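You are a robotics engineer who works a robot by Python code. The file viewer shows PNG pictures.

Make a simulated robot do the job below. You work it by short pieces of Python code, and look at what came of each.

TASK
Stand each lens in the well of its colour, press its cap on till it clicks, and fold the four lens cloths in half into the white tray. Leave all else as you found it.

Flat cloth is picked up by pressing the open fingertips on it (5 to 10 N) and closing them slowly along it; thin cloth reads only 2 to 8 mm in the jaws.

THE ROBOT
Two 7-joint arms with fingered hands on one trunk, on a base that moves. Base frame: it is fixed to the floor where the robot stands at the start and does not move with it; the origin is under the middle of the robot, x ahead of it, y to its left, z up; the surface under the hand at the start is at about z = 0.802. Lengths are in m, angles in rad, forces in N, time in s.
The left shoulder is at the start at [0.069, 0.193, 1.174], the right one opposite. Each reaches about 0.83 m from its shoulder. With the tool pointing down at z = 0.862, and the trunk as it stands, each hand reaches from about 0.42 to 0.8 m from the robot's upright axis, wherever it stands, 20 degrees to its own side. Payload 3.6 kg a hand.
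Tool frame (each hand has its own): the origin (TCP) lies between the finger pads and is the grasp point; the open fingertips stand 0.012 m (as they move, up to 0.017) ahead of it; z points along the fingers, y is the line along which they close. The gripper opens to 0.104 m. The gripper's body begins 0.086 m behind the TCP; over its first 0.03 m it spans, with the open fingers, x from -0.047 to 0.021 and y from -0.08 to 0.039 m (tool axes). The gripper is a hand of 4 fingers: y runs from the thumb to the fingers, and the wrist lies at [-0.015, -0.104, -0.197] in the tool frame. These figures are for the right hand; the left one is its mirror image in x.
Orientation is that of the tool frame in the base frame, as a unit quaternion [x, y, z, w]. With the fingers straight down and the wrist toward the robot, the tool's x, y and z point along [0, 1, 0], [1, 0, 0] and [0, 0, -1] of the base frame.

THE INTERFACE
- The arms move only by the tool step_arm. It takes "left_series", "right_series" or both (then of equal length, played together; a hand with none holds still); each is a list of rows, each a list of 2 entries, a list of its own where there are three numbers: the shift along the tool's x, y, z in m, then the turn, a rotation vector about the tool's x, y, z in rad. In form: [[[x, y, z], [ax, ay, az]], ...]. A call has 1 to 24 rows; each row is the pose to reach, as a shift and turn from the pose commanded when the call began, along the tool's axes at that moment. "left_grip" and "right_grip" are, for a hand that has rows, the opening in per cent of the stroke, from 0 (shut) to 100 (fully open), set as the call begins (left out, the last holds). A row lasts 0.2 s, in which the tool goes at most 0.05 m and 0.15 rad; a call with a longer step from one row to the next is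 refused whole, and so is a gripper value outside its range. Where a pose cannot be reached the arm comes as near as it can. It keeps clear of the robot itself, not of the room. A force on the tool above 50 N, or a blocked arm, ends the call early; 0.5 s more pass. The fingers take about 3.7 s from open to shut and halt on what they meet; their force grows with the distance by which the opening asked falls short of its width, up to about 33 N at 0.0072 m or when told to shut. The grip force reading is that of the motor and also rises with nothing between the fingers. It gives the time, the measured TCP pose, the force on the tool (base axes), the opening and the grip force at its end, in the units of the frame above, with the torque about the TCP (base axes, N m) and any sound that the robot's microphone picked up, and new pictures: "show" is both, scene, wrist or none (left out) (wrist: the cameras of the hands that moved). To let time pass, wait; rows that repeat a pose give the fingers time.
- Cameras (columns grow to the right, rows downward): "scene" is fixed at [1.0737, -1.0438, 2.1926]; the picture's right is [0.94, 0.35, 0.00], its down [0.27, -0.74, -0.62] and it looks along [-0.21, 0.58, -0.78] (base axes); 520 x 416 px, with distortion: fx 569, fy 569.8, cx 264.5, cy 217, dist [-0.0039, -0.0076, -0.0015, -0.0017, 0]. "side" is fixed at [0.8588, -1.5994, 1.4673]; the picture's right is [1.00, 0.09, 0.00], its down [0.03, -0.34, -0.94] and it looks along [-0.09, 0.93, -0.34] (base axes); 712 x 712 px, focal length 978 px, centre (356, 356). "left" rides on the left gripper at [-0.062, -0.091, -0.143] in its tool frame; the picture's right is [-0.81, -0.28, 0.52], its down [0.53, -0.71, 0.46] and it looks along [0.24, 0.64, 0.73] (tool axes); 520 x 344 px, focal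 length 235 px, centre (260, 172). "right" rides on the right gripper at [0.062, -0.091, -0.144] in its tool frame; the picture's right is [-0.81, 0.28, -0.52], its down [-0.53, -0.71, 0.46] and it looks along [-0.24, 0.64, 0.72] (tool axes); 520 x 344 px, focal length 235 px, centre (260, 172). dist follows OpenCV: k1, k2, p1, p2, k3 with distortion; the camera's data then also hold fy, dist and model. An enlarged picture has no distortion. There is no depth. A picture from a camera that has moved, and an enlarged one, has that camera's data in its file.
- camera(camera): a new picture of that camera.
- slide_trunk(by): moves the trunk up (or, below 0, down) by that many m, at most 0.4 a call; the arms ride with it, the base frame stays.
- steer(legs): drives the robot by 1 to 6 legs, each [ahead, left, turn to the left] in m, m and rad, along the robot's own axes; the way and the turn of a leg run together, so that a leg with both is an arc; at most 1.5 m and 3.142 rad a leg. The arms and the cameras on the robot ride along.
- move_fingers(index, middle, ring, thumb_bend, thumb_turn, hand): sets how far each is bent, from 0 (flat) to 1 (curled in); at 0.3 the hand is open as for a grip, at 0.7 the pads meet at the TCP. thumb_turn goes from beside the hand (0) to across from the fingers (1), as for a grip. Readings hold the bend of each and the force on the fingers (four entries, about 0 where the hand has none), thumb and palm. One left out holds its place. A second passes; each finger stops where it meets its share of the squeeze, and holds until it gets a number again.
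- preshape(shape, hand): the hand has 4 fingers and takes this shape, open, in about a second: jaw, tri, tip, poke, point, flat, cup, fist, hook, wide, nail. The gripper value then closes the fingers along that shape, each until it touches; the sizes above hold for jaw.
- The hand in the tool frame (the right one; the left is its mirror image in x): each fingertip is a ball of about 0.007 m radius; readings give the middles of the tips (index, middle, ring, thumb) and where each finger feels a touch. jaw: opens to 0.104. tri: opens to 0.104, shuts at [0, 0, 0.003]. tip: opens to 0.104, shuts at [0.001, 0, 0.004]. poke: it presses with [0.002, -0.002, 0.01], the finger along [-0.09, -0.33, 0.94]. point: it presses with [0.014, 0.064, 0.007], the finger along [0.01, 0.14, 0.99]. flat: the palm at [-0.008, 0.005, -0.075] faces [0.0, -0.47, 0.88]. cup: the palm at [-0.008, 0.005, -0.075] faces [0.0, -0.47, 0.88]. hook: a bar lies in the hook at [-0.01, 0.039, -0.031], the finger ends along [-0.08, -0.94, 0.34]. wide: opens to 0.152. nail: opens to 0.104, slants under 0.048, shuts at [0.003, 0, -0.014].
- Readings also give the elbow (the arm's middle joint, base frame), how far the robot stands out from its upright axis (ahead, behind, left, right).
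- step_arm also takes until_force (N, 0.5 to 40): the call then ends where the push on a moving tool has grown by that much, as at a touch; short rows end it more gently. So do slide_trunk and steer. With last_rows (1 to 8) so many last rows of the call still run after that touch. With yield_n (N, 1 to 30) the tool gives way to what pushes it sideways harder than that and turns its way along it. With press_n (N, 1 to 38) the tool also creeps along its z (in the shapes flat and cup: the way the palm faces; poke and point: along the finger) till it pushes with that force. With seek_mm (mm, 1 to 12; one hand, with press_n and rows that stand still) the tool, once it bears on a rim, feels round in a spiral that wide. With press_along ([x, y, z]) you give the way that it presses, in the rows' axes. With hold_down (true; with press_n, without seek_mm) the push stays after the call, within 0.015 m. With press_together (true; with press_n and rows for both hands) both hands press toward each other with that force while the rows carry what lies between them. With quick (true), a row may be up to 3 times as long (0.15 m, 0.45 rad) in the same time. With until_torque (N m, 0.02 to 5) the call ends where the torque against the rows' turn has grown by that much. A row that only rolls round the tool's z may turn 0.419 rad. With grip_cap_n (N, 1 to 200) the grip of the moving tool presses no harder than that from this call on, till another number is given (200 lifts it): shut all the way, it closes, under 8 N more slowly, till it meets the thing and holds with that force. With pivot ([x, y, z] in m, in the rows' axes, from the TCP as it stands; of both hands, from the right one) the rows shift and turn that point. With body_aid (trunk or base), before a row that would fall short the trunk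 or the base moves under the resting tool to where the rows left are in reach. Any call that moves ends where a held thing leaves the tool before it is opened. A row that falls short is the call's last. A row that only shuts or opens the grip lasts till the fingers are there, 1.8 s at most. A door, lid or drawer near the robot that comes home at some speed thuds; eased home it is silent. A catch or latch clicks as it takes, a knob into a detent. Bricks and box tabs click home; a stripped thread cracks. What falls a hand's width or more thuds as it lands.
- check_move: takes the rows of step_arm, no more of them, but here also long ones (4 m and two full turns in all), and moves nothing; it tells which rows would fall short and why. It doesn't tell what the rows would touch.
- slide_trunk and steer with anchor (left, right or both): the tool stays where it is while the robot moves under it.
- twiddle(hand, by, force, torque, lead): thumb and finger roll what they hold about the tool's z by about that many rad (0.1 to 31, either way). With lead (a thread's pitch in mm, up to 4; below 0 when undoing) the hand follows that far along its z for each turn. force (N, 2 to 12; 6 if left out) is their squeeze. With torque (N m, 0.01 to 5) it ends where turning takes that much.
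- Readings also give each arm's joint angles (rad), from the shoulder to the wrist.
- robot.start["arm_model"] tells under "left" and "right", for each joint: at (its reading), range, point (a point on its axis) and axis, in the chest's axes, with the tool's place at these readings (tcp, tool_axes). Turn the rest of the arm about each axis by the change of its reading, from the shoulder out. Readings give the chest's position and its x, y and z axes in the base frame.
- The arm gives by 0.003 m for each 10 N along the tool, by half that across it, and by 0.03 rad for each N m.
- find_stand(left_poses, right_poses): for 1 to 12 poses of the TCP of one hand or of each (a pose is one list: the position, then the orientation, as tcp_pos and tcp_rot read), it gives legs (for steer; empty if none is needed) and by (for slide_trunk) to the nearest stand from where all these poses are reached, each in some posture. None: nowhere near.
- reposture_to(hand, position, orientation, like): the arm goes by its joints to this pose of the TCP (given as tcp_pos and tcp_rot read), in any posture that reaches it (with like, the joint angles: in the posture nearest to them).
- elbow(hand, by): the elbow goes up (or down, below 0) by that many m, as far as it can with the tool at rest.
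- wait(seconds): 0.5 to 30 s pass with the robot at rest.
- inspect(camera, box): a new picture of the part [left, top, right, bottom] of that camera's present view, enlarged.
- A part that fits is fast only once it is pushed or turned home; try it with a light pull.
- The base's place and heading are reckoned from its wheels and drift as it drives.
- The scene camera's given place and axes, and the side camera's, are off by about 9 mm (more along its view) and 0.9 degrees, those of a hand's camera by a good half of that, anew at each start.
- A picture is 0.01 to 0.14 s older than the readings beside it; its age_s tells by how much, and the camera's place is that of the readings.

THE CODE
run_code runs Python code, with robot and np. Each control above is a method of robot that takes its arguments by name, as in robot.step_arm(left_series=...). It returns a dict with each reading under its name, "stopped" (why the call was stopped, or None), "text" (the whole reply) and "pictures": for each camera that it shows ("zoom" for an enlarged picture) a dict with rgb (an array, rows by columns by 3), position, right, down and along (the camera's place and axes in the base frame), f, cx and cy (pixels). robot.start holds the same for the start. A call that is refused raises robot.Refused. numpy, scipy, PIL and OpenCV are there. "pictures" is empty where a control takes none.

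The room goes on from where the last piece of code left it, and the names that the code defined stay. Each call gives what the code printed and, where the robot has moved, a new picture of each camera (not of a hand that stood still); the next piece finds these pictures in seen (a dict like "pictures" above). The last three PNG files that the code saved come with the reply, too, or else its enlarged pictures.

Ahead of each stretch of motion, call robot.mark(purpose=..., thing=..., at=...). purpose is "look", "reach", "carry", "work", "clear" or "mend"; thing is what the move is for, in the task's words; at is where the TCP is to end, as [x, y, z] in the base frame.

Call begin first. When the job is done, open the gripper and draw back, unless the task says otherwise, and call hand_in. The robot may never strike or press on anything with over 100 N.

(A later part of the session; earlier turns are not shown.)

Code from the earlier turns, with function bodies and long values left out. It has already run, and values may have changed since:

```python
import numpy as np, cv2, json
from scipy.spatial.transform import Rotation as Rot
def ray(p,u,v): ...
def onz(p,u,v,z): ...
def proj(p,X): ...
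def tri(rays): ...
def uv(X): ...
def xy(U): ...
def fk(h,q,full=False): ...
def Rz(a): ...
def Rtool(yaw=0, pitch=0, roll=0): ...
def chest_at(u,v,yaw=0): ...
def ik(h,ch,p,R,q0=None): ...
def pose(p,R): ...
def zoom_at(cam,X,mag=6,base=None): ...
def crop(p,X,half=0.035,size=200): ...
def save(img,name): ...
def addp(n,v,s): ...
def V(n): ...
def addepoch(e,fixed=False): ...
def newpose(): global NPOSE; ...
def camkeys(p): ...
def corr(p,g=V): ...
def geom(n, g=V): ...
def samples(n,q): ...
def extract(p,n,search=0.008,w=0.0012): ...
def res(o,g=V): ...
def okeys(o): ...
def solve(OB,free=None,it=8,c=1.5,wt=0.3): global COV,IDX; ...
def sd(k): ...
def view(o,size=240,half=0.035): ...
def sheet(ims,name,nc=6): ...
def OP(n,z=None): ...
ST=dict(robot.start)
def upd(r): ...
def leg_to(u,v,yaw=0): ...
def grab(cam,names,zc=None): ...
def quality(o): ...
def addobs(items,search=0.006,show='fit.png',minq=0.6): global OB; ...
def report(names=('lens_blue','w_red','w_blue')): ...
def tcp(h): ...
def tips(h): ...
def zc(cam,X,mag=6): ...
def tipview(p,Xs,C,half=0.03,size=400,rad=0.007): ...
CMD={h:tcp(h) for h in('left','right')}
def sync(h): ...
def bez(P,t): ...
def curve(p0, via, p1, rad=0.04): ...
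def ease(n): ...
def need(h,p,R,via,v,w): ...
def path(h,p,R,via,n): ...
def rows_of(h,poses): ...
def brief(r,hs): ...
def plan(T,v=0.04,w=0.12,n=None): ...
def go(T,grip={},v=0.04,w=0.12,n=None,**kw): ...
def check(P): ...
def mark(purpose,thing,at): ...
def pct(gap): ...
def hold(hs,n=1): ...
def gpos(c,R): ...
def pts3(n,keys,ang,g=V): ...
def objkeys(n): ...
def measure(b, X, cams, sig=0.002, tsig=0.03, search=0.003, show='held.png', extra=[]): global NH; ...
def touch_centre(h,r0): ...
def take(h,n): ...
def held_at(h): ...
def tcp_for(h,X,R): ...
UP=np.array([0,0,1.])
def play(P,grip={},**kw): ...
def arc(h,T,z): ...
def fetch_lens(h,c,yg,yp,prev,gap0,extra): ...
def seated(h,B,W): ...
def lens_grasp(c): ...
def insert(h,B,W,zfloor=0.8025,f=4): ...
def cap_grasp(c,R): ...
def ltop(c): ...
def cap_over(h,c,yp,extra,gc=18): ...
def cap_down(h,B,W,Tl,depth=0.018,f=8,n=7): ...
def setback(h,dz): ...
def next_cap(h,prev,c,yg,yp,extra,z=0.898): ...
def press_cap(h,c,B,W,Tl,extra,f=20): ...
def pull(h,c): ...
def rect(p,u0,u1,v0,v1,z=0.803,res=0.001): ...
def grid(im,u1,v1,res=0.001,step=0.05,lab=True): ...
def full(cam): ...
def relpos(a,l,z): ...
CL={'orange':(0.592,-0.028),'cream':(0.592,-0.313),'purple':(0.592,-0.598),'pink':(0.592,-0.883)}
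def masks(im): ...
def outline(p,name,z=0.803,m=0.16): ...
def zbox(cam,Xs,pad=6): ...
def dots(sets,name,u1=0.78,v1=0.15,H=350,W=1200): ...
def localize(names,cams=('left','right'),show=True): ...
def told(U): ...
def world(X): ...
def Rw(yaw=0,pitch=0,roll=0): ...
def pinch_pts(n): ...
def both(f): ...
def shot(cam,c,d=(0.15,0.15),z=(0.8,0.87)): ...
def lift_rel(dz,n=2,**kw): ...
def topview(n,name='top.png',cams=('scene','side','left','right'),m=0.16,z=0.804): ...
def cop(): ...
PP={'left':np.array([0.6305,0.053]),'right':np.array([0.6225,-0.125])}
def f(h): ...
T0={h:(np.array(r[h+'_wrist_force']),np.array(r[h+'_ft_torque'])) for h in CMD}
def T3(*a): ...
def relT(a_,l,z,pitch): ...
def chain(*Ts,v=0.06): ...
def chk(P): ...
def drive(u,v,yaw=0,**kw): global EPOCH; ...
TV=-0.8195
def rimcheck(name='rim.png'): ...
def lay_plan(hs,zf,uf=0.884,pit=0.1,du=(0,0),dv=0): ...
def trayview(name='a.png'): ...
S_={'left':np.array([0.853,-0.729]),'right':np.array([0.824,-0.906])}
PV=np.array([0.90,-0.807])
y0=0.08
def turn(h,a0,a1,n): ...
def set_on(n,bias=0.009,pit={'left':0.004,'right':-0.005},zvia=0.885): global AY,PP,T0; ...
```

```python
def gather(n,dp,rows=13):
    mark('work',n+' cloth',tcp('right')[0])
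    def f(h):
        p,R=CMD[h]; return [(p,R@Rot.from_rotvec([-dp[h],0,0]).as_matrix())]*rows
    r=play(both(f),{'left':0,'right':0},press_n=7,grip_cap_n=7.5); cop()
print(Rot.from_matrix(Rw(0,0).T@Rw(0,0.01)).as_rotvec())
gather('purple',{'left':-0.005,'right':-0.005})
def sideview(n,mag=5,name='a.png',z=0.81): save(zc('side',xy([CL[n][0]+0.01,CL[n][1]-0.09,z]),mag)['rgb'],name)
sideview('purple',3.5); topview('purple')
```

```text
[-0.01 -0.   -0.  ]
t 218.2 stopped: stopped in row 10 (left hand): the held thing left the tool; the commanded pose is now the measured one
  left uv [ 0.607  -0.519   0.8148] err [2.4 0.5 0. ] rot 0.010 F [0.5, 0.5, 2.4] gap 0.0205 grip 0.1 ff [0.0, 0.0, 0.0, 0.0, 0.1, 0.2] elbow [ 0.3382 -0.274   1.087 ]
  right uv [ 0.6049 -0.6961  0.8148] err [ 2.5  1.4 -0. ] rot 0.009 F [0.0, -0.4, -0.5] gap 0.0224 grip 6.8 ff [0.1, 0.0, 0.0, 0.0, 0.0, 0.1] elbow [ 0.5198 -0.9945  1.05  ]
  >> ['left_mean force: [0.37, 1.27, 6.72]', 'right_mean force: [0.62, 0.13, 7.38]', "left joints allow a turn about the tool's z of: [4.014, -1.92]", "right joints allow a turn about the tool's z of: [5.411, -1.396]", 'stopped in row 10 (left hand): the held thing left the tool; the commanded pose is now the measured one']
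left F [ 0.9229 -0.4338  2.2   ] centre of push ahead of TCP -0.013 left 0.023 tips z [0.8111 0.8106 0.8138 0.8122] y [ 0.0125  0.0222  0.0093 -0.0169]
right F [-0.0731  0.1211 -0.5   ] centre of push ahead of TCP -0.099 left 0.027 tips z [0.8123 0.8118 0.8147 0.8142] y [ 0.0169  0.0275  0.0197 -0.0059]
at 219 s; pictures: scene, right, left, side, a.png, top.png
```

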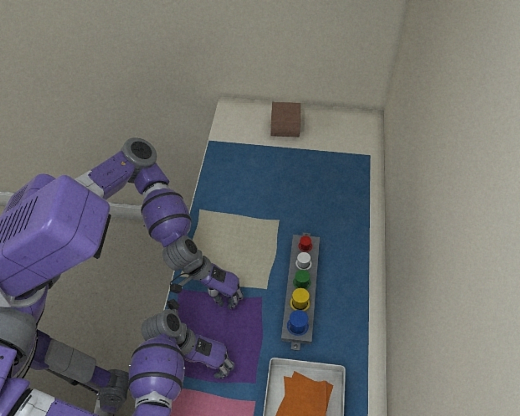

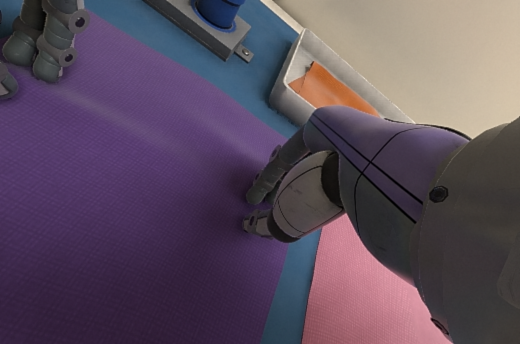

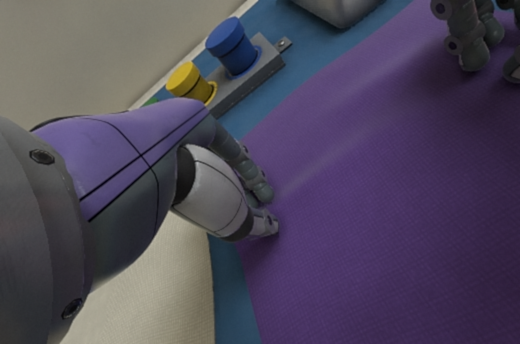

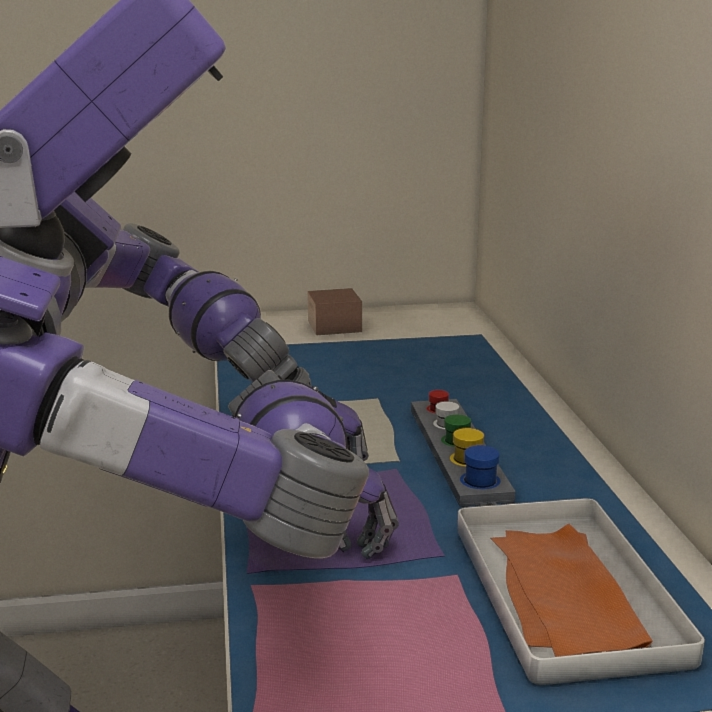

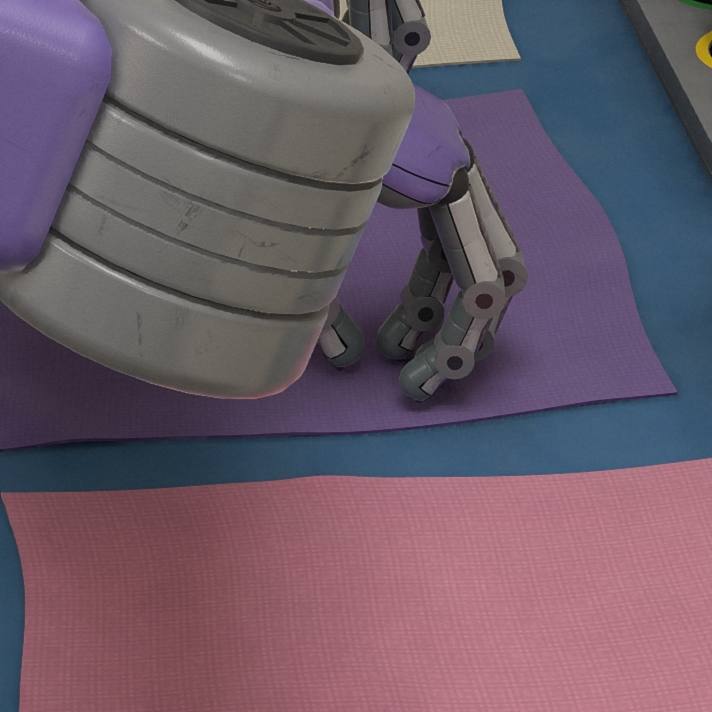

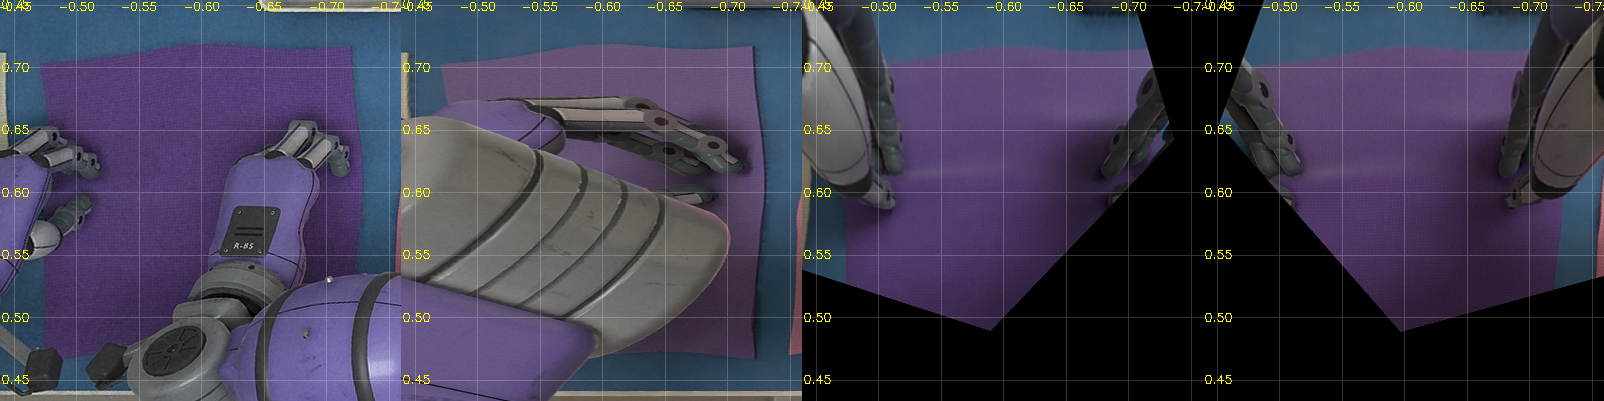

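```python
mark('mend','purple cloth',told([0.63,-0.688,0.815]))
for h in CMD: sync(h)
def wide_pose(h,along,pit,z):
    e1=np.array([np.cos(AY),np.sin(AY)]); return (told([*(PP[h]+e1*along),z]),Rw(AY,pit))
A0=-0.021+0.0595   # TCP ahead of the midline when the open thumb stands 21 mm before it
TT={'left':wide_pose('left',A0-0.012,-0.025,0.821)+([CMD['left'][0]+UP*0.022,wide_pose('left',A0-0.012,0,0.835)[0]],),'right':wide_pose('right',A0,0.045,0.821)+([CMD['right'][0]+UP*0.022,wide_pose('right',A0,0,0.835)[0]],)}
lift_rel(0.018,2)
TT={h:(t[0],t[1],[t[2][1]]) for h,t in TT.items()}
r=go(TT,{'left':100,'right':100},n=15)
T0={h:(np.array(r[h+'_wrist_force']),np.array(r[h+'_ft_torque'])) for h in CMD}
r=play(hold(['left'],5),press_n=4)
z=CMD['left'][0][2]
r=play({'left':[wide_pose('left',A0-0.012*(1-s),-0.025,z) for s in ease(3)]},press_n=4); cop()
topview('purple')
```

```text
t 219.8 stopped: None
  left uv [ 0.6065 -0.5192  0.8316] err [-0.5 -0.3  0. ] rot 0.002 F [-0.4, 0.0, 0.4] gap 0.0 grip 7.9 ff [0.0, 0.1, 0.1, 0.0, 0.0, 0.0] elbow [ 0.3377 -0.2718  1.094 ]
  right uv [ 0.6043 -0.6964  0.8326] err [-0.5 -0.4  0. ] rot 0.003 F [0.0, -0.4, -0.4] gap 0.0 grip 0.1 ff [0.0, 0.0, 0.0, 0.0, 0.0, 0.0] elbow [ 0.5225 -0.9962  1.059 ]
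  >> ["left joints allow a turn about the tool's z of: [4.014, -1.745]", "right joints allow a turn about the tool's z of: [4.887, -1.396]"]
t 223.1 stopped: None
  left uv [ 0.6216 -0.5199  0.8214] err [-0.1  0.4  0.4] rot 0.006 F [-0.2, 0.7, 0.1] gap 0.097 grip 0.0 ff [0.0, 0.0, 0.1, 0.1, 0.1, 0.1] elbow [ 0.3503 -0.2791  1.084 ]
  right uv [ 0.6317 -0.6983  0.8212] err [-0.1  0.2  0.2] rot 0.008 F [0.0, -0.2, -0.1] gap 0.103 grip 0.0 ff [0.0, 0.1, 0.0, 0.1, 0.0, 0.0] elbow [ 0.5222 -0.9972  1.058 ]
  >> ["left joints allow a turn about the tool's z of: [3.84, -1.92]", "right joints allow a turn about the tool's z of: [5.411, -1.222]"]
t 224.4 stopped: None
  left uv [ 0.6217 -0.5204  0.8155] err [ 0.2  0.  -0. ] rot 0.007 F [-1.0, 0.4, 3.9] gap 0.0967 grip 0.0 ff [0.1, 0.0, 0.0, 0.0, 0.0, 0.0] elbow [ 0.3501 -0.28    1.081 ]
  >> ['left_mean force: [-0.29, 0.68, 1.2]', 'right_mean force: [0.06, -0.31, -0.14]', "left joints allow a turn about the tool's z of: [3.84, -1.92]"]
t 225.5 stopped: None
  left uv [ 0.6331 -0.5205  0.8157] err [-0.5 -0.   0. ] rot 0.008 F [-2.4, 0.0, 3.1] gap 0.0974 grip 0.0 ff [0.0, 0.1, 0.0, 0.0, 0.1, 0.0] elbow [ 0.3564 -0.2837  1.078 ]
  >> ["left joints allow a turn about the tool's z of: [3.84, -1.92]"]
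left F [-2.3036 -0.1524  3.    ] centre of push ahead of TCP 0.068 left 0.006 tips z [0.8118 0.8105 0.8137 0.8158] y [ 0.059   0.0603  0.0584 -0.059 ]
code48:11: RuntimeWarning: divide by zero encountered in scalar divide
  print(h,'F',Fu,'centre of push ahead of TCP %.3f left %.3f'%((-Mu[1]-0.011*Fu[0])/Fu[2],(Mu[0]-0.011*Fu[1])/Fu[2]),'tips z',tips(h)[:,2],'y',np.array(ST[h+'_fingertips'])[:,1])
right F [-0.1942  0.0479  0.    ] centre of push ahead of TCP inf left inf tips z [0.8206 0.8205 0.8238 0.8166] y [ 0.0541  0.0601  0.0598 -0.0593]
at 226 s; pictures: scene, right, left, side, top.png
```

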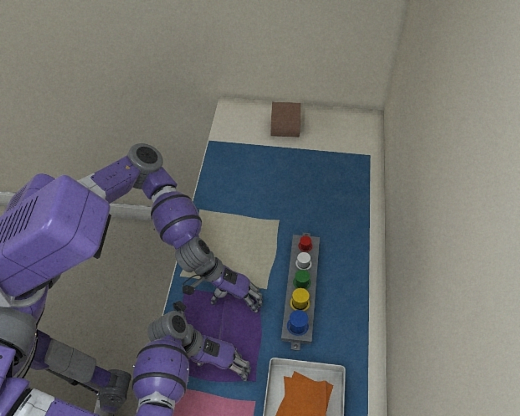

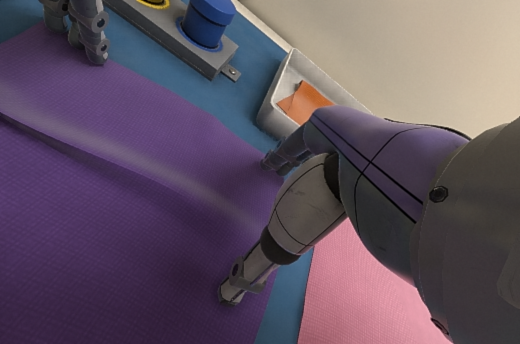

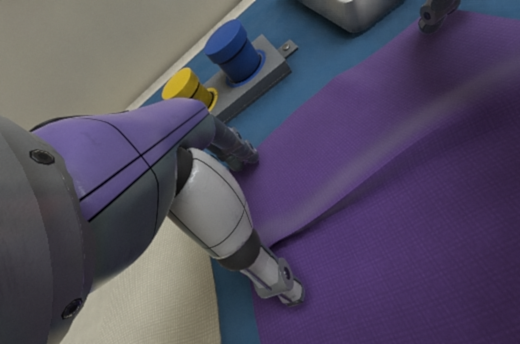

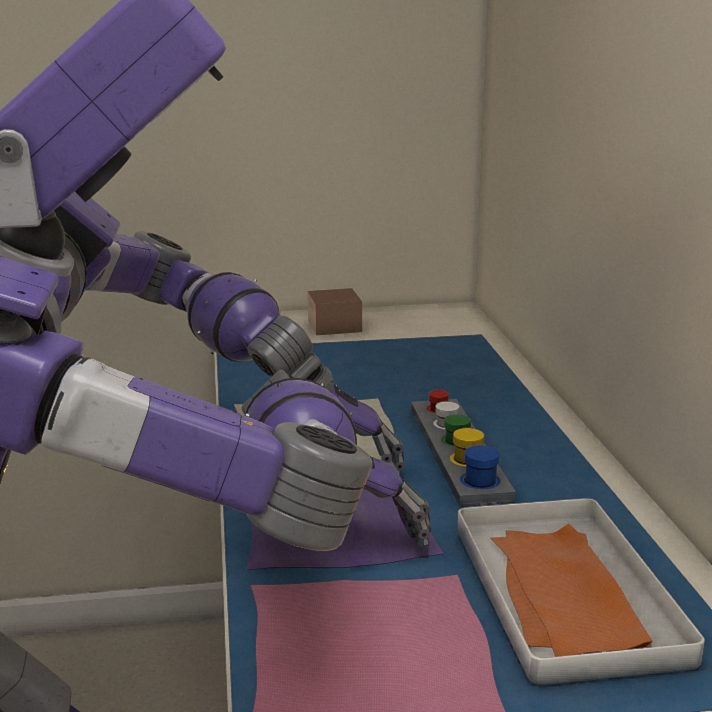

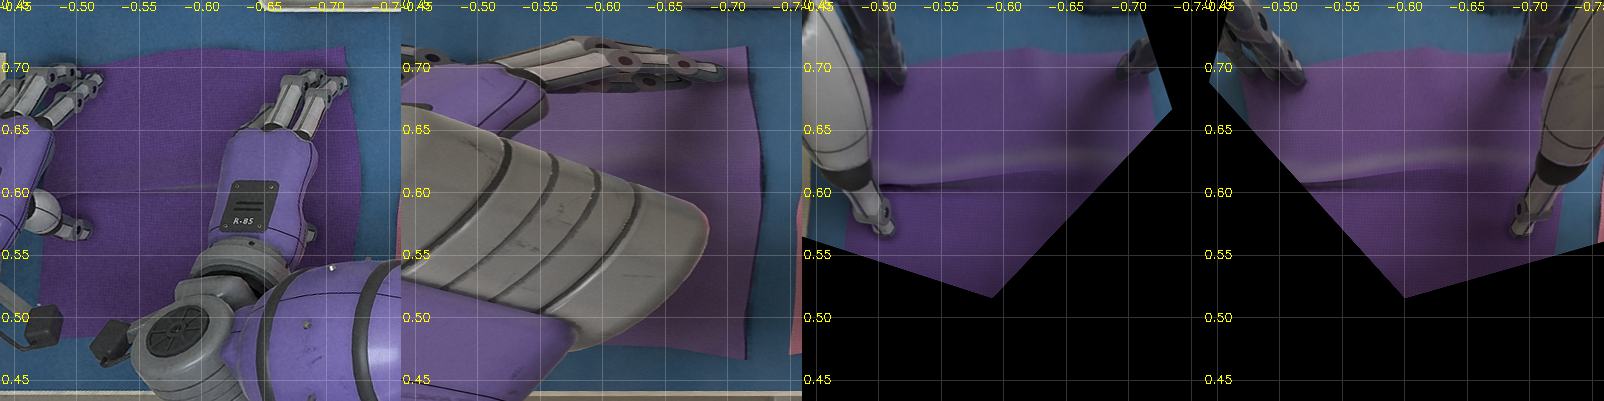

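```python
mark('work','purple cloth',told([0.655,-0.688,0.815]))
AL={'left':A0,'right':A0-0.009}; PU={'left':0.017,'right':0.033}
r=play({'left':[wide_pose('left',AL['left'],0.045,0.8150)]*2,'right':[wide_pose('right',AL['right'],0.045,0.8175)]*2})
r=play(hold(['left','right'],4),press_n=4); cop()
zz={h:CMD[h][0][2] for h in CMD}
r=play(both(lambda h:[wide_pose(h,AL[h]+PU[h]*s,0.045,zz[h]) for s in ease(8)]),press_n=4); cop()
sideview('purple',3.5); topview('purple')
```

```text
t 226.7 stopped: None
  left uv [ 0.6334 -0.5202  0.814 ] err [-0.3  0.3 -1. ] rot 0.010 F [-0.2, -0.1, 1.4] gap 0.0974 grip 0.1 ff [0.1, 0.1, 0.0, 0.1, 0.0, 0.0] elbow [ 0.3498 -0.281   1.077 ]
  right uv [ 0.6224 -0.6984  0.8179] err [-0.3 -0.1  0.4] rot 0.007 F [0.1, -0.2, 0.0] gap 0.103 grip 0.0 ff [0.1, 0.0, 0.1, 0.0, 0.0, 0.0] elbow [ 0.5213 -0.997   1.055 ]
  >> ["left joints allow a turn about the tool's z of: [3.84, -1.92]", "right joints allow a turn about the tool's z of: [5.411, -1.222]"]
t 228.0 stopped: None
  left uv [ 0.6325 -0.5209  0.813 ] err [-1.1 -0.5 -0.1] rot 0.011 F [-2.8, 1.0, 6.3] gap 0.095 grip 0.0 ff [0.1, 0.1, 0.0, 0.0, 0.3, 0.0] elbow [ 0.3506 -0.2822  1.076 ]
  right uv [ 0.6226 -0.6979  0.8144] err [-0.3  0.4 -0. ] rot 0.001 F [0.6, -0.5, 3.3] gap 0.103 grip 0.0 ff [0.0, 0.1, 0.0, 0.0, 0.1, 0.1] elbow [ 0.5205 -0.9958  1.054 ]
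  >> ['left_mean force: [-1.03, 0.19, 2.88]', 'right_mean force: [0.52, -0.29, 2.47]', "left joints allow a turn about the tool's z of: [3.84, -1.92]", "right joints allow a turn about the tool's z of: [5.411, -1.396]"]
left F [-2.4523  0.9143  6.2   ] centre of push ahead of TCP -0.045 left -0.001 tips z [0.8123 0.8105 0.8142 0.8095] y [ 0.059   0.0595  0.0584 -0.0577]
right F [ 0.5106 -0.435   3.4   ] centre of push ahead of TCP -0.045 left 0.009 tips z [0.8134 0.8131 0.8164 0.8111] y [ 0.0541  0.0601  0.0598 -0.0602]
t 230.0 stopped: None
  left uv [ 0.6484 -0.5211  0.8132] err [-2.1 -0.7 -0.1] rot 0.010 F [-2.8, -0.7, 3.4] gap 0.0957 grip 0.0 ff [0.0, 0.0, 0.0, 0.0, 0.1, 0.0] elbow [ 0.3588 -0.2863  1.072 ]
  right uv [ 0.6543 -0.6985  0.8134] err [-1.5  0.2 -0.1] rot 0.001 F [-3.0, -0.5, 3.5] gap 0.103 grip 0.1 ff [0.1, 0.1, 0.0, 0.0, 0.5, 0.1] elbow [ 0.5237 -0.9955  1.06  ]
  >> ['right_touch: [-, -, -, [-0.0001, -0.0615, 0.0093]]', "left joints allow a turn about the tool's z of: [3.84, -1.92]", "right joints allow a turn about the tool's z of: [2.443, -1.222]"]
left F [-2.8597 -0.7361  3.3   ] centre of push ahead of TCP -0.030 left 0.019 tips z [0.8126 0.8108 0.8144 0.8102] y [ 0.059   0.0595  0.0584 -0.0591]
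right F [-2.9845  0.4277  3.6   ] centre of push ahead of TCP -0.052 left 0.008 tips z [0.8124 0.8121 0.8154 0.8098] y [ 0.0541  0.0601  0.0598 -0.06  ]
at 231 s; pictures: scene, right, left, side, a.png, top.png
```

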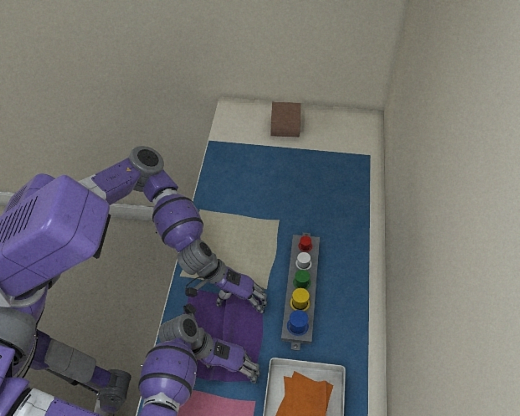

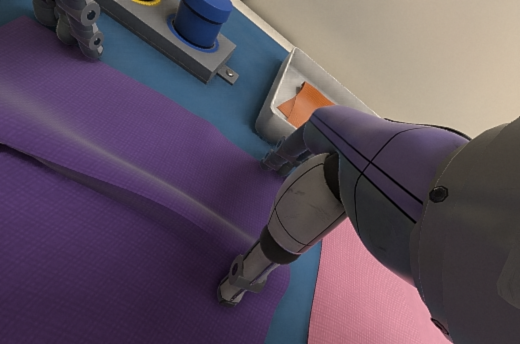

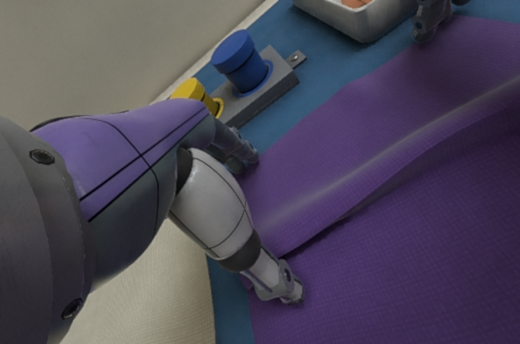

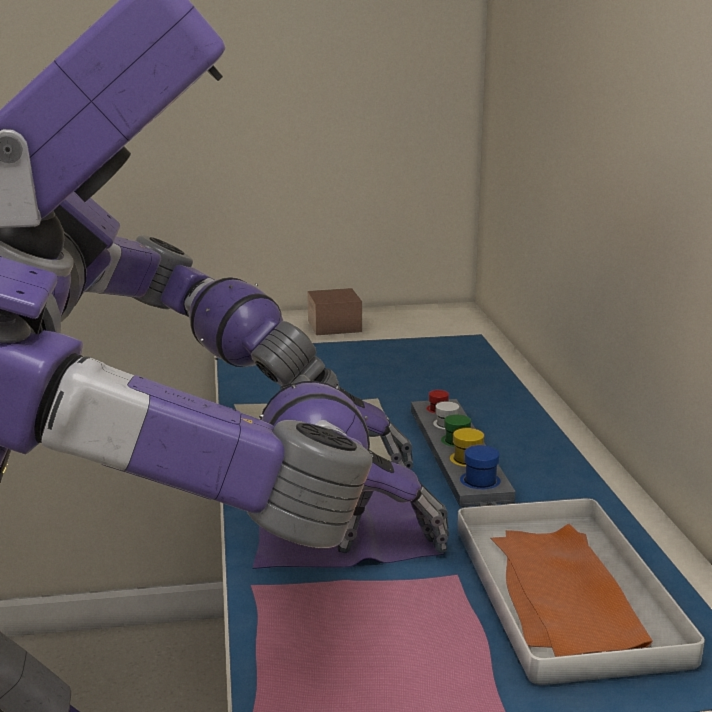

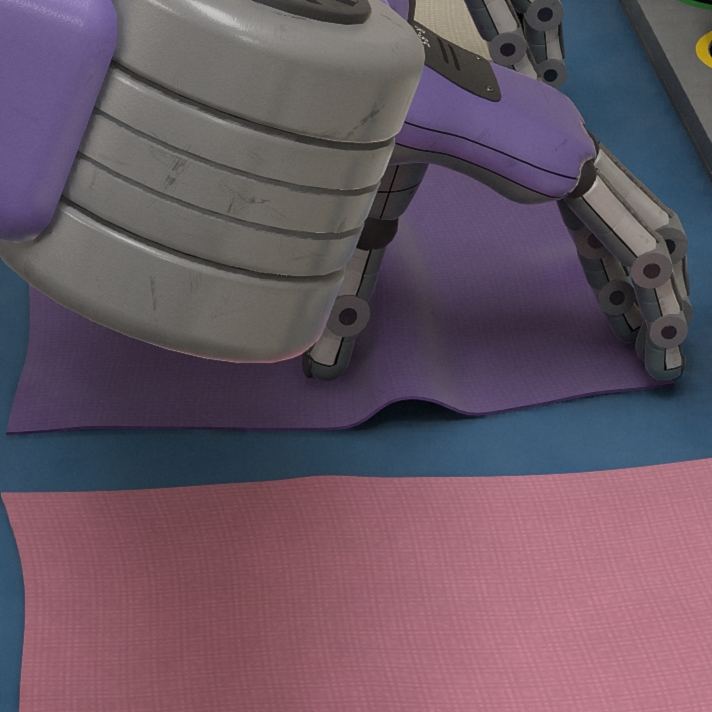

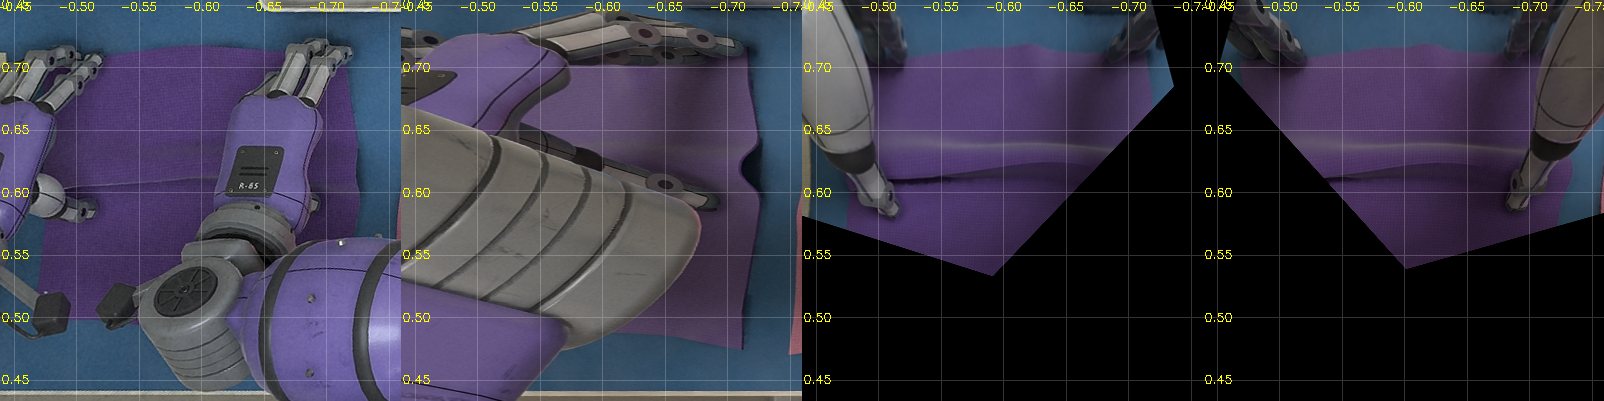

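```python
def near_edge(n,cams=('scene','side','left','right')):
    cu,cv_=CL[n]; pts=[]
    for cam in cams:
        p=shot(cam,(cu,cv_),(0.16,0.16),(0.803,0.803)) if cam in('scene','side') else full(cam)
        O=outline(p,n); pts.append(O[O[:,0]<0.53])
    return np.vstack(pts)
O=near_edge('purple'); dots([(O,(255,0,0))],'loc.png')
for v in np.arange(-0.48,-0.72,-0.02):
    m=(np.abs(O[:,1]-v)<0.004); print(round(v,3),np.round(np.percentile(O[m,0],[10,50]),4) if m.any() else None)
def pair(c,hs,z,yaw=0,pit=0.0):
    e2=np.array([-np.sin(yaw),np.cos(yaw)]); return {h:(told([*(np.array(c)+s*hs*e2),z]),Rw(yaw,pit)) for h,s in(('left',1),('right',-1))}
for zt_ in(1.06,):
    P=chain(pair((0.58,-0.5925),0.089,0.85,-0.1),pair((0.508,-0.5925),0.089,0.815,-0.1),pair((0.62,-0.5925),0.089,zt_,-0.05,0.15),v=0.09); print(len(P['left']),chk(P))
    P=chain(pair((0.68,TV),0.089,zt_,0,0.15),pair((0.79,TV),0.089,1.04,0,0.15),pair((0.915,TV),0.089,0.93,0,0.15),pair((0.80,TV),0.089,0.83,0,0.15),v=0.09); print(len(P['left']),chk(P))
```

```text
-0.48 None
-0.5 [0.4979 0.4979]
-0.52 [0.4983 0.4989]
-0.54 None
-0.56 None
-0.58 None
-0.6 None
-0.62 [0.4877 0.4879]
-0.64 [0.4859 0.4869]
-0.66 [0.4838 0.4839]
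-0.68 [0.4789 0.4799]
-0.7 [0.4758 0.4759]
9 left hand would fall short: row 5, 6, 7, 8, 9 (row 5: joint 4 at its end (1 is at the shoulder); short by 0.047 m and 0.035 rad; another posture of the arm reaches the last pose; with body_aid the robot looks for a place from whic
12 every row is in reach
at 233 s; pictures: scene, side, loc.png
```

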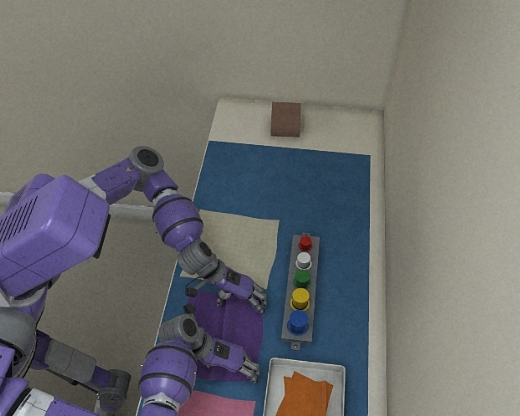

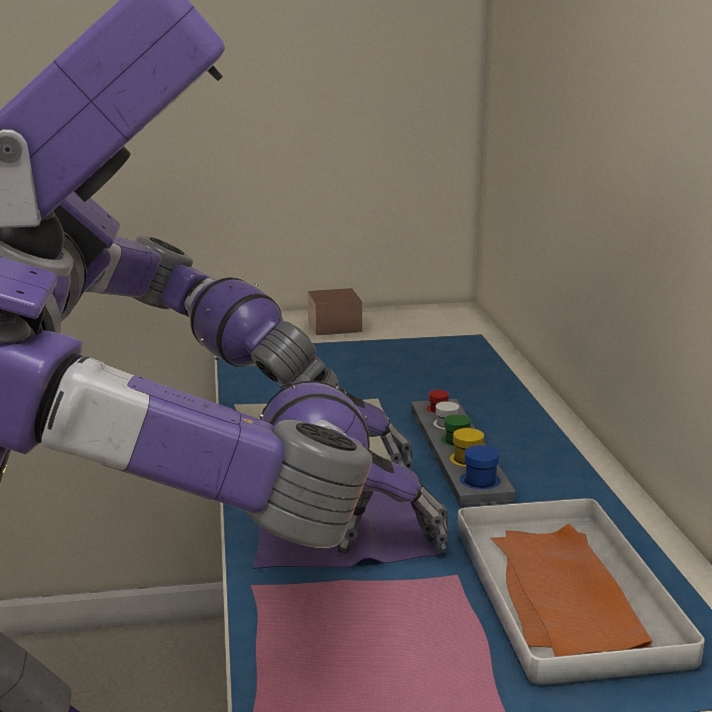

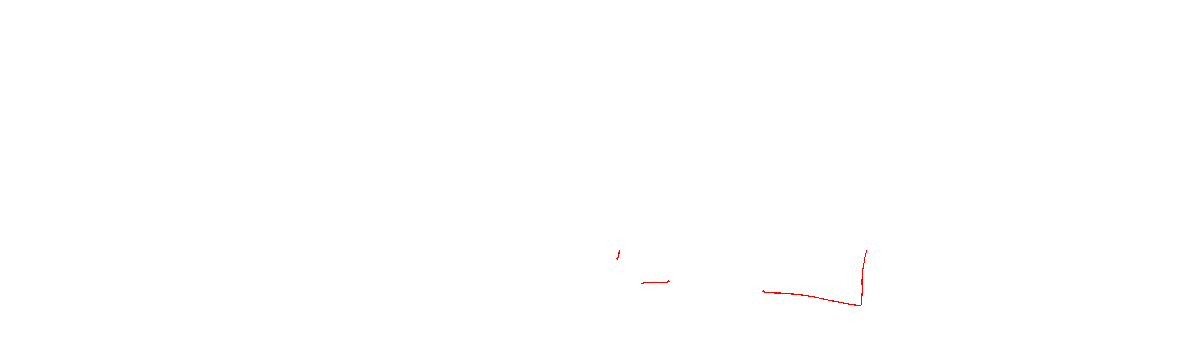

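```python
EU={'left':(0.498,-0.505),'right':(0.4795,-0.681)}; AY=-0.10; GAP=0.040
def edge_pose(h,z,pit=0.0,off=(0,0)):
    e1=np.array([np.cos(AY),np.sin(AY)]); return (told([*(np.array(EU[h])+e1*(GAP/2+0.008-0.008)+off),z]),Rw(AY,pit))
b0=uv(world(np.r_[ST['robot x, y, heading'][:2],0]))[:2]; b1=np.array([0.075,-0.70]); print(b0)
mark('reach','purple cloth',edge_pose('right',0.814)[0])
lift_rel(0.03,2)
r=go(both(lambda h:edge_pose(h,0.85,0,b0-b1)),{'left':pct(GAP),'right':pct(GAP)},n=8)
r=drive(*b1)
localize(['pink','cream'])
O=near_edge('purple')
for h in CMD:
    m=(np.abs(O[:,1]-EU[h][1])<0.006); print(h,np.percentile(O[m,0],[10,50,90]) if m.any() else None,uv(world(tips(h)[3])),uv(world(tips(h)[0])))
topview('purple')
```

```text
[ 0.1644 -0.7445]
t 234.0 stopped: None
  left uv [ 0.6502 -0.5203  0.8417] err [-0.6  0.5  0. ] rot 0.006 F [-0.2, 0.2, 0.3] gap 0.099 grip 0.0 ff [0.1, 0.0, 0.1, 0.1, 0.0, 0.0] elbow [ 0.3576 -0.2829  1.083 ]
  right uv [ 0.6549 -0.6988  0.8415] err [-0.8  0.1  0. ] rot 0.006 F [-0.2, -0.2, 0.0] gap 0.099 grip 0.0 ff [0.0, 0.1, 0.0, 0.0, 0.0, 0.0] elbow [ 0.5283 -0.9978  1.074 ]
  >> ["left joints allow a turn about the tool's z of: [3.84, -1.92]", "right joints allow a turn about the tool's z of: [5.411, -1.222]"]
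t 236.1 stopped: None
  left uv [ 0.6101 -0.5614  0.8501] err [-0.1  0.1  0.1] rot 0.003 F [0.1, 0.6, 0.2] gap 0.0399 grip 0.1 ff [0.1, 0.1, 0.0, 0.0, 0.1, 0.0] elbow [ 0.363  -0.2863  1.076 ]
  right uv [ 0.5908 -0.7378  0.8501] err [-0.2 -0.4  0.1] rot 0.006 F [-0.3, -0.3, -0.1] gap 0.0396 grip 0.0 ff [0.1, 0.0, 0.1, 0.1, 0.1, 0.0] elbow [ 0.5265 -1.0261  1.088 ]
  >> ["left joints allow a turn about the tool's z of: [4.014, -1.745]", "right joints allow a turn about the tool's z of: [4.712, -1.396]"]
t 237.6 stopped: None
  left uv [ 0.5136 -0.5074  0.8503] err [-0.1  0.1  0.1] rot 0.006 F [-0.8, 0.3, 0.1] gap 0.0399 grip 0.0 ff [0.1, 0.0, 0.0, 0.0, 0.0, 0.0] elbow [ 0.2617 -0.2376  1.076 ]
  right uv [ 0.4973 -0.6839  0.8501] err [-0.2 -0.4  0.1] rot 0.007 F [-0.2, -0.7, -0.2] gap 0.0399 grip 0.2 ff [0.1, 0.0, 0.1, 0.0, 0.0, 0.0] elbow [ 0.4395 -0.9737  1.088 ]
base [ 0.0758 -0.7054] 0.0050000000000000044 [0.5, 0.26, 0.54, 0.33]
drift [-0.0028  0.0096  0.0023] n 293 med res 0.0004942571819670827
left [0.4979 0.4979 0.4989] [ 0.4859 -0.4958  0.8467] [ 0.5406 -0.506   0.8468]
right [0.4779 0.4799 0.4819] [ 0.4704 -0.6718  0.8472] [ 0.5255 -0.6698  0.8462]
at 238 s; pictures: scene, right, left, side, loc.png, top.png
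```

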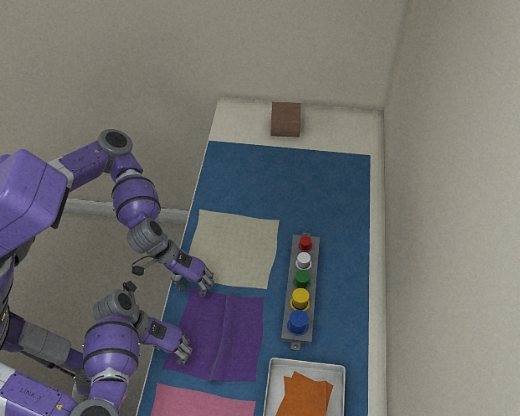

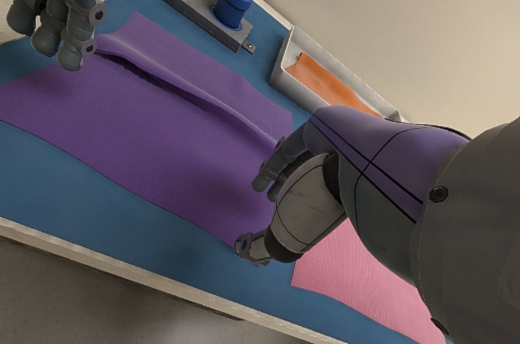

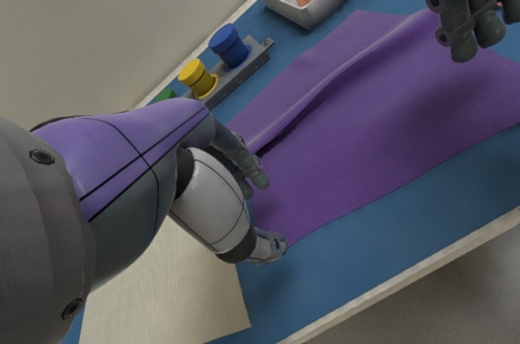

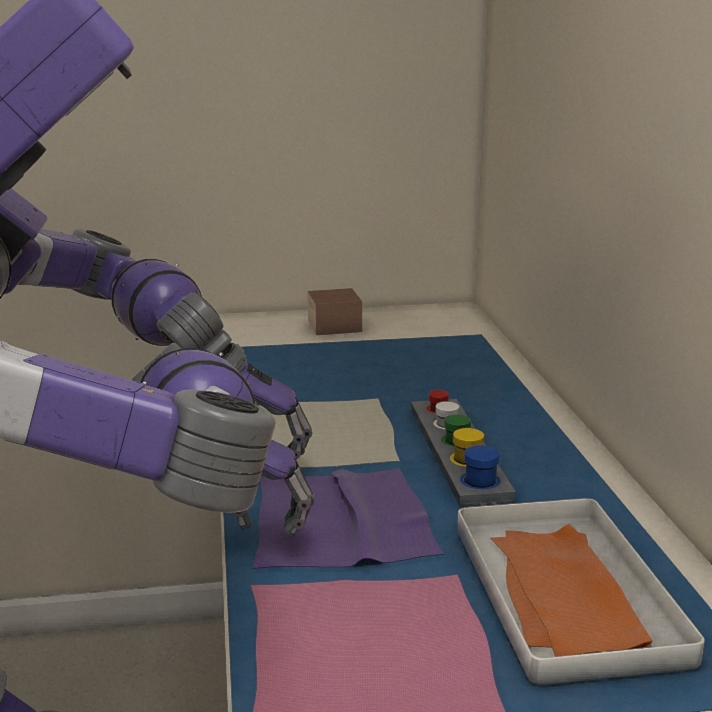

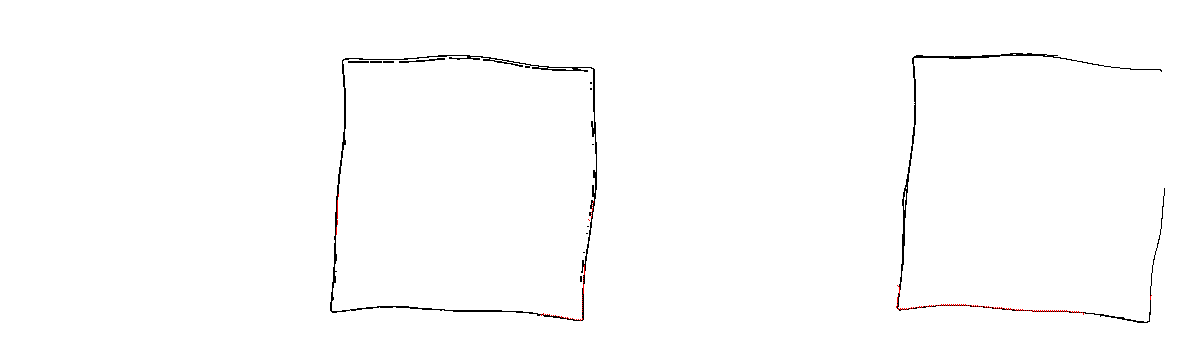

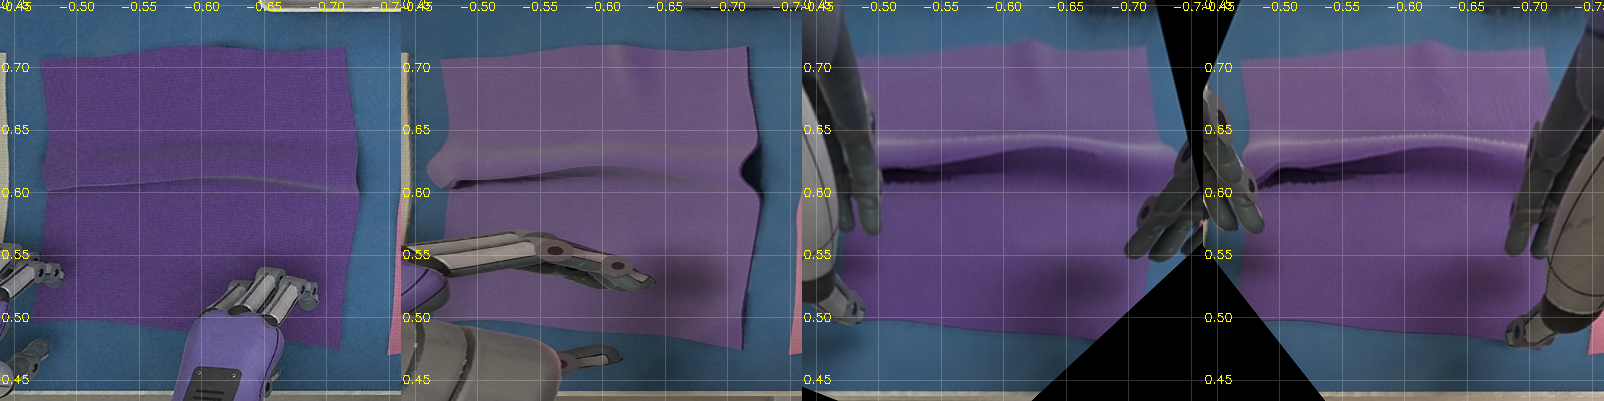

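```python
EU={'left':(0.498,-0.505),'right':(0.4795,-0.681)}
def edge_down(pit=0.02):
    global T0
    r=go(both(lambda h:edge_pose(h,0.818,pit)),v=0.018)
    T0={h:(np.array(r[h+'_wrist_force']),np.array(r[h+'_ft_torque'])) for h in CMD}
    r=play(hold(['left','right'],6),press_n=5); cop()
    for h in CMD: print(h,'thumb',uv(world(tips(h)[3])),'edge',EU[h])
edge_down()
def tipzoom(name='z.png',mag=2.5):
    sheet([(255*(zc(c,world(tcp(c)[0])-UP*0.008,mag)['rgb']/255.)**0.6).astype(np.uint8) for c in('left','right')],name,2)
tipzoom()
```

```text
t 238.4 stopped: None
  left uv [ 0.5179 -0.5161  0.8177] err [ 0.   0.4 -0.3] rot 0.011 F [-0.5, 0.7, 0.4] gap 0.0399 grip 0.1 ff [0.0, 0.0, 0.0, 0.0, 0.0, 0.0] elbow [ 0.2639 -0.2454  1.058 ]
  right uv [ 0.499  -0.6929  0.8174] err [ 0.2 -0.4 -0.6] rot 0.008 F [-0.2, -0.4, -0.1] gap 0.0399 grip 0.2 ff [0.1, 0.1, 0.0, 0.1, 0.0, 0.0] elbow [ 0.4334 -0.9773  1.072 ]
  >> ["left joints allow a turn about the tool's z of: [4.014, -1.745]", "right joints allow a turn about the tool's z of: [4.887, -1.571]"]
t 239.7 stopped: None
  left uv [ 0.5178 -0.5165  0.8147] err [-0.  -0.1 -0. ] rot 0.011 F [-0.5, 0.6, 4.8] gap 0.0403 grip 0.1 ff [0.0, 0.1, 0.1, 0.1, 4.8, 0.0] elbow [ 0.2636 -0.2464  1.056 ]
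  right uv [ 0.4992 -0.6929  0.8143] err [ 0.4 -0.4  0. ] rot 0.009 F [-0.2, -0.8, 5.6] gap 0.0403 grip 0.1 ff [0.0, 0.1, 0.1, 0.1, 4.6, 0.0] elbow [ 0.4322 -0.9781  1.07  ]
  >> ['left_mean force: [-0.54, 0.64, 3.73]', 'left_touch: [-, -, -, [-0.0029, -0.0309, 0.012]]', 'right_mean force: [0.1, -0.69, 3.49]', 'right_touch: [-, -, -, [0.0043, -0.0312, 0.0118]]', "left joints allow a turn about the tool's z of: [4.014, -1.745]", "right joints allow a turn about the tool's z of: [4.887, -1.571]"]
left F [-0.024  -0.0971  4.4   ] centre of push ahead of TCP -0.031 left 0.008 tips z [0.8117 0.8113 0.8153 0.8105] y [ 0.0275  0.0266  0.0284 -0.0279]
right F [-0.0959 -0.3883  5.7   ] centre of push ahead of TCP -0.028 left 0.002 tips z [0.8109 0.8109 0.8148 0.8109] y [ 0.0272  0.0269  0.0285 -0.0275]
left thumb [ 0.4902 -0.5042  0.8105] edge (0.498, -0.505)
right thumb [ 0.4725 -0.6802  0.8109] edge (0.4795, -0.681)
at 240 s; pictures: scene, right, left, side, z.png
```

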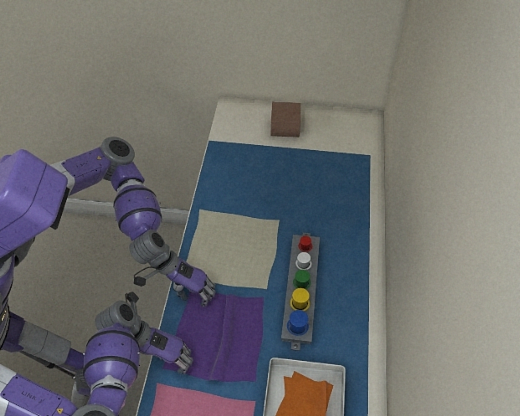

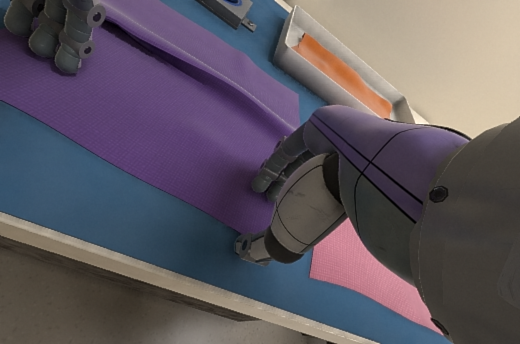

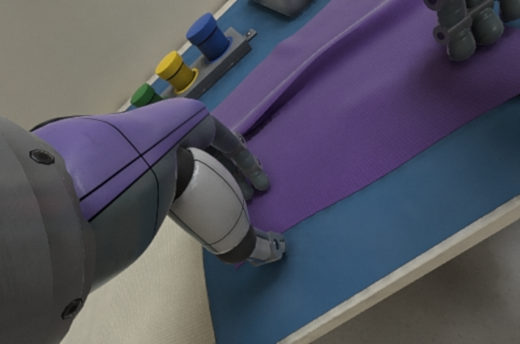

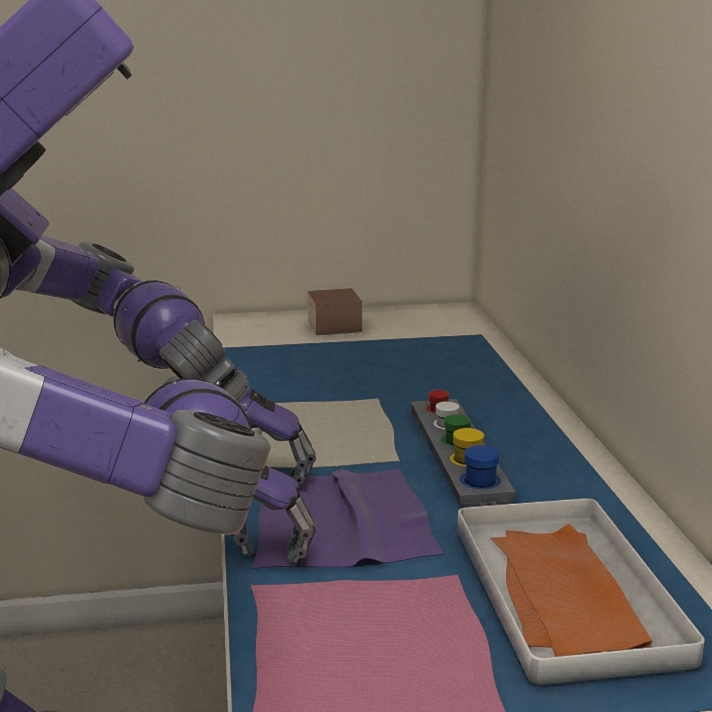

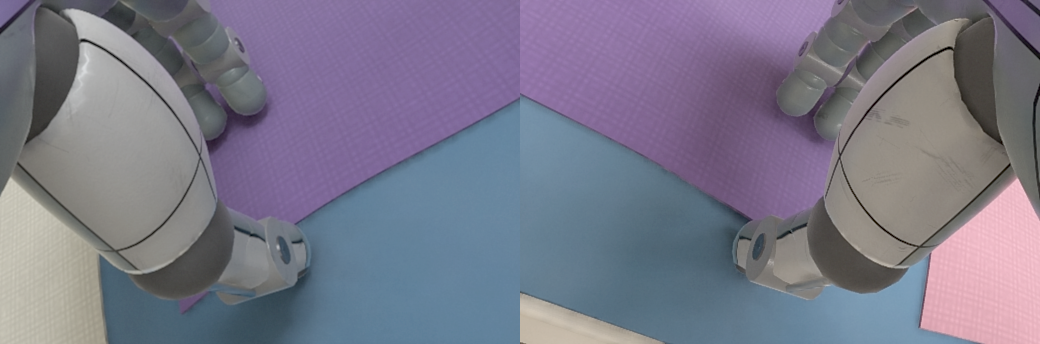

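```python
mark('work','purple cloth',tcp('right')[0])
def tilt(dp,n): return both(lambda h:[(CMD[h][0],CMD[h][1]@Rot.from_rotvec([-dp[h],0,0]).as_matrix())]*n)
r=play(tilt({'left':-0.02,'right':-0.017},3),press_n=5); cop()
r=play(hold(['left','right'],11),{'left':0,'right':0},press_n=5,grip_cap_n=12); cop()
tipzoom(); save(zc('side',xy([0.51,-0.69,0.81]),6)['rgb'],'a.png'); topview('purple')
```

```text
t 240.8 stopped: None
  left uv [ 0.5183 -0.5167  0.8145] err [ 0.5 -0.1  0. ] rot 0.012 F [-0.5, 0.2, 4.3] gap 0.0403 grip 0.0 ff [0.1, 0.0, 0.1, 0.0, 0.0, 0.0] elbow [ 0.2656 -0.2468  1.056 ]
  right uv [ 0.4994 -0.693   0.8141] err [ 0.6 -0.4  0. ] rot 0.010 F [0.7, -0.7, 4.0] gap 0.0406 grip 0.1 ff [0.0, 0.0, 0.0, 0.0, 1.5, 0.0] elbow [ 0.4322 -0.9781  1.071 ]
  >> ['left_mean force: [-0.72, 0.45, 4.48]', 'right_mean force: [0.72, -0.73, 4.06]', 'right_touch: [-, -, -, [0.0046, -0.0323, 0.0123]]', "left joints allow a turn about the tool's z of: [4.014, -1.745]", "right joints allow a turn about the tool's z of: [4.887, -1.571]"]
left F [-0.1198 -0.4854  3.9   ] centre of push ahead of TCP 0.040 left 0.013 tips z [0.8112 0.8107 0.8146 0.8107] y [ 0.0275  0.0266  0.0284 -0.0279]
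right F [ 0.8019 -0.5069  4.1   ] centre of push ahead of TCP -0.003 left -0.003 tips z [0.8103 0.8104 0.8143 0.811 ] y [ 0.0272  0.0269  0.0285 -0.0275]
t 244.6 stopped: stopped in row 3 (right hand): the held thing left the tool; the commanded pose is now the measured one
  left uv [ 0.5185 -0.517   0.8154] err [ 0.8 -0.4  0. ] rot 0.011 F [0.1, -0.1, 1.9] gap 0.0089 grip 11.9 ff [0.0, 0.0, 0.0, 0.1, 0.1, 0.0] elbow [ 0.2656 -0.2468  1.056 ]
  right uv [ 0.4995 -0.6929  0.8149] err [ 0.7 -0.3  0. ] rot 0.012 F [1.0, -0.3, 2.0] gap 0.0 grip 0.1 ff [0.0, 0.1, 0.1, 0.0, 0.1, 0.0] elbow [ 0.4322 -0.9781  1.071 ]
  >> ['left_mean force: [0.33, -0.77, 4.41]', 'right_mean force: [0.87, -0.05, 5.25]', "left joints allow a turn about the tool's z of: [4.014, -1.745]", "right joints allow a turn about the tool's z of: [4.887, -1.571]", 'stopped in row 3 (right hand): the held thing left the tool; the commanded pose is now the measured one']
left F [ 0.3908 -0.9205  1.5   ] centre of push ahead of TCP -0.008 left 0.015 tips z [0.8119 0.8137 0.816  0.8154] y [0.0167 0.018  0.0148 0.0038]
right F [ 1.189  -0.1905  2.1   ] centre of push ahead of TCP -0.013 left -0.007 tips z [0.8098 0.8104 0.8141 0.8111] y [ 0.0052  0.0179  0.0043 -0.0021]
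at 245 s; pictures: scene, right, left, side, z.png, a.png, top.png
```

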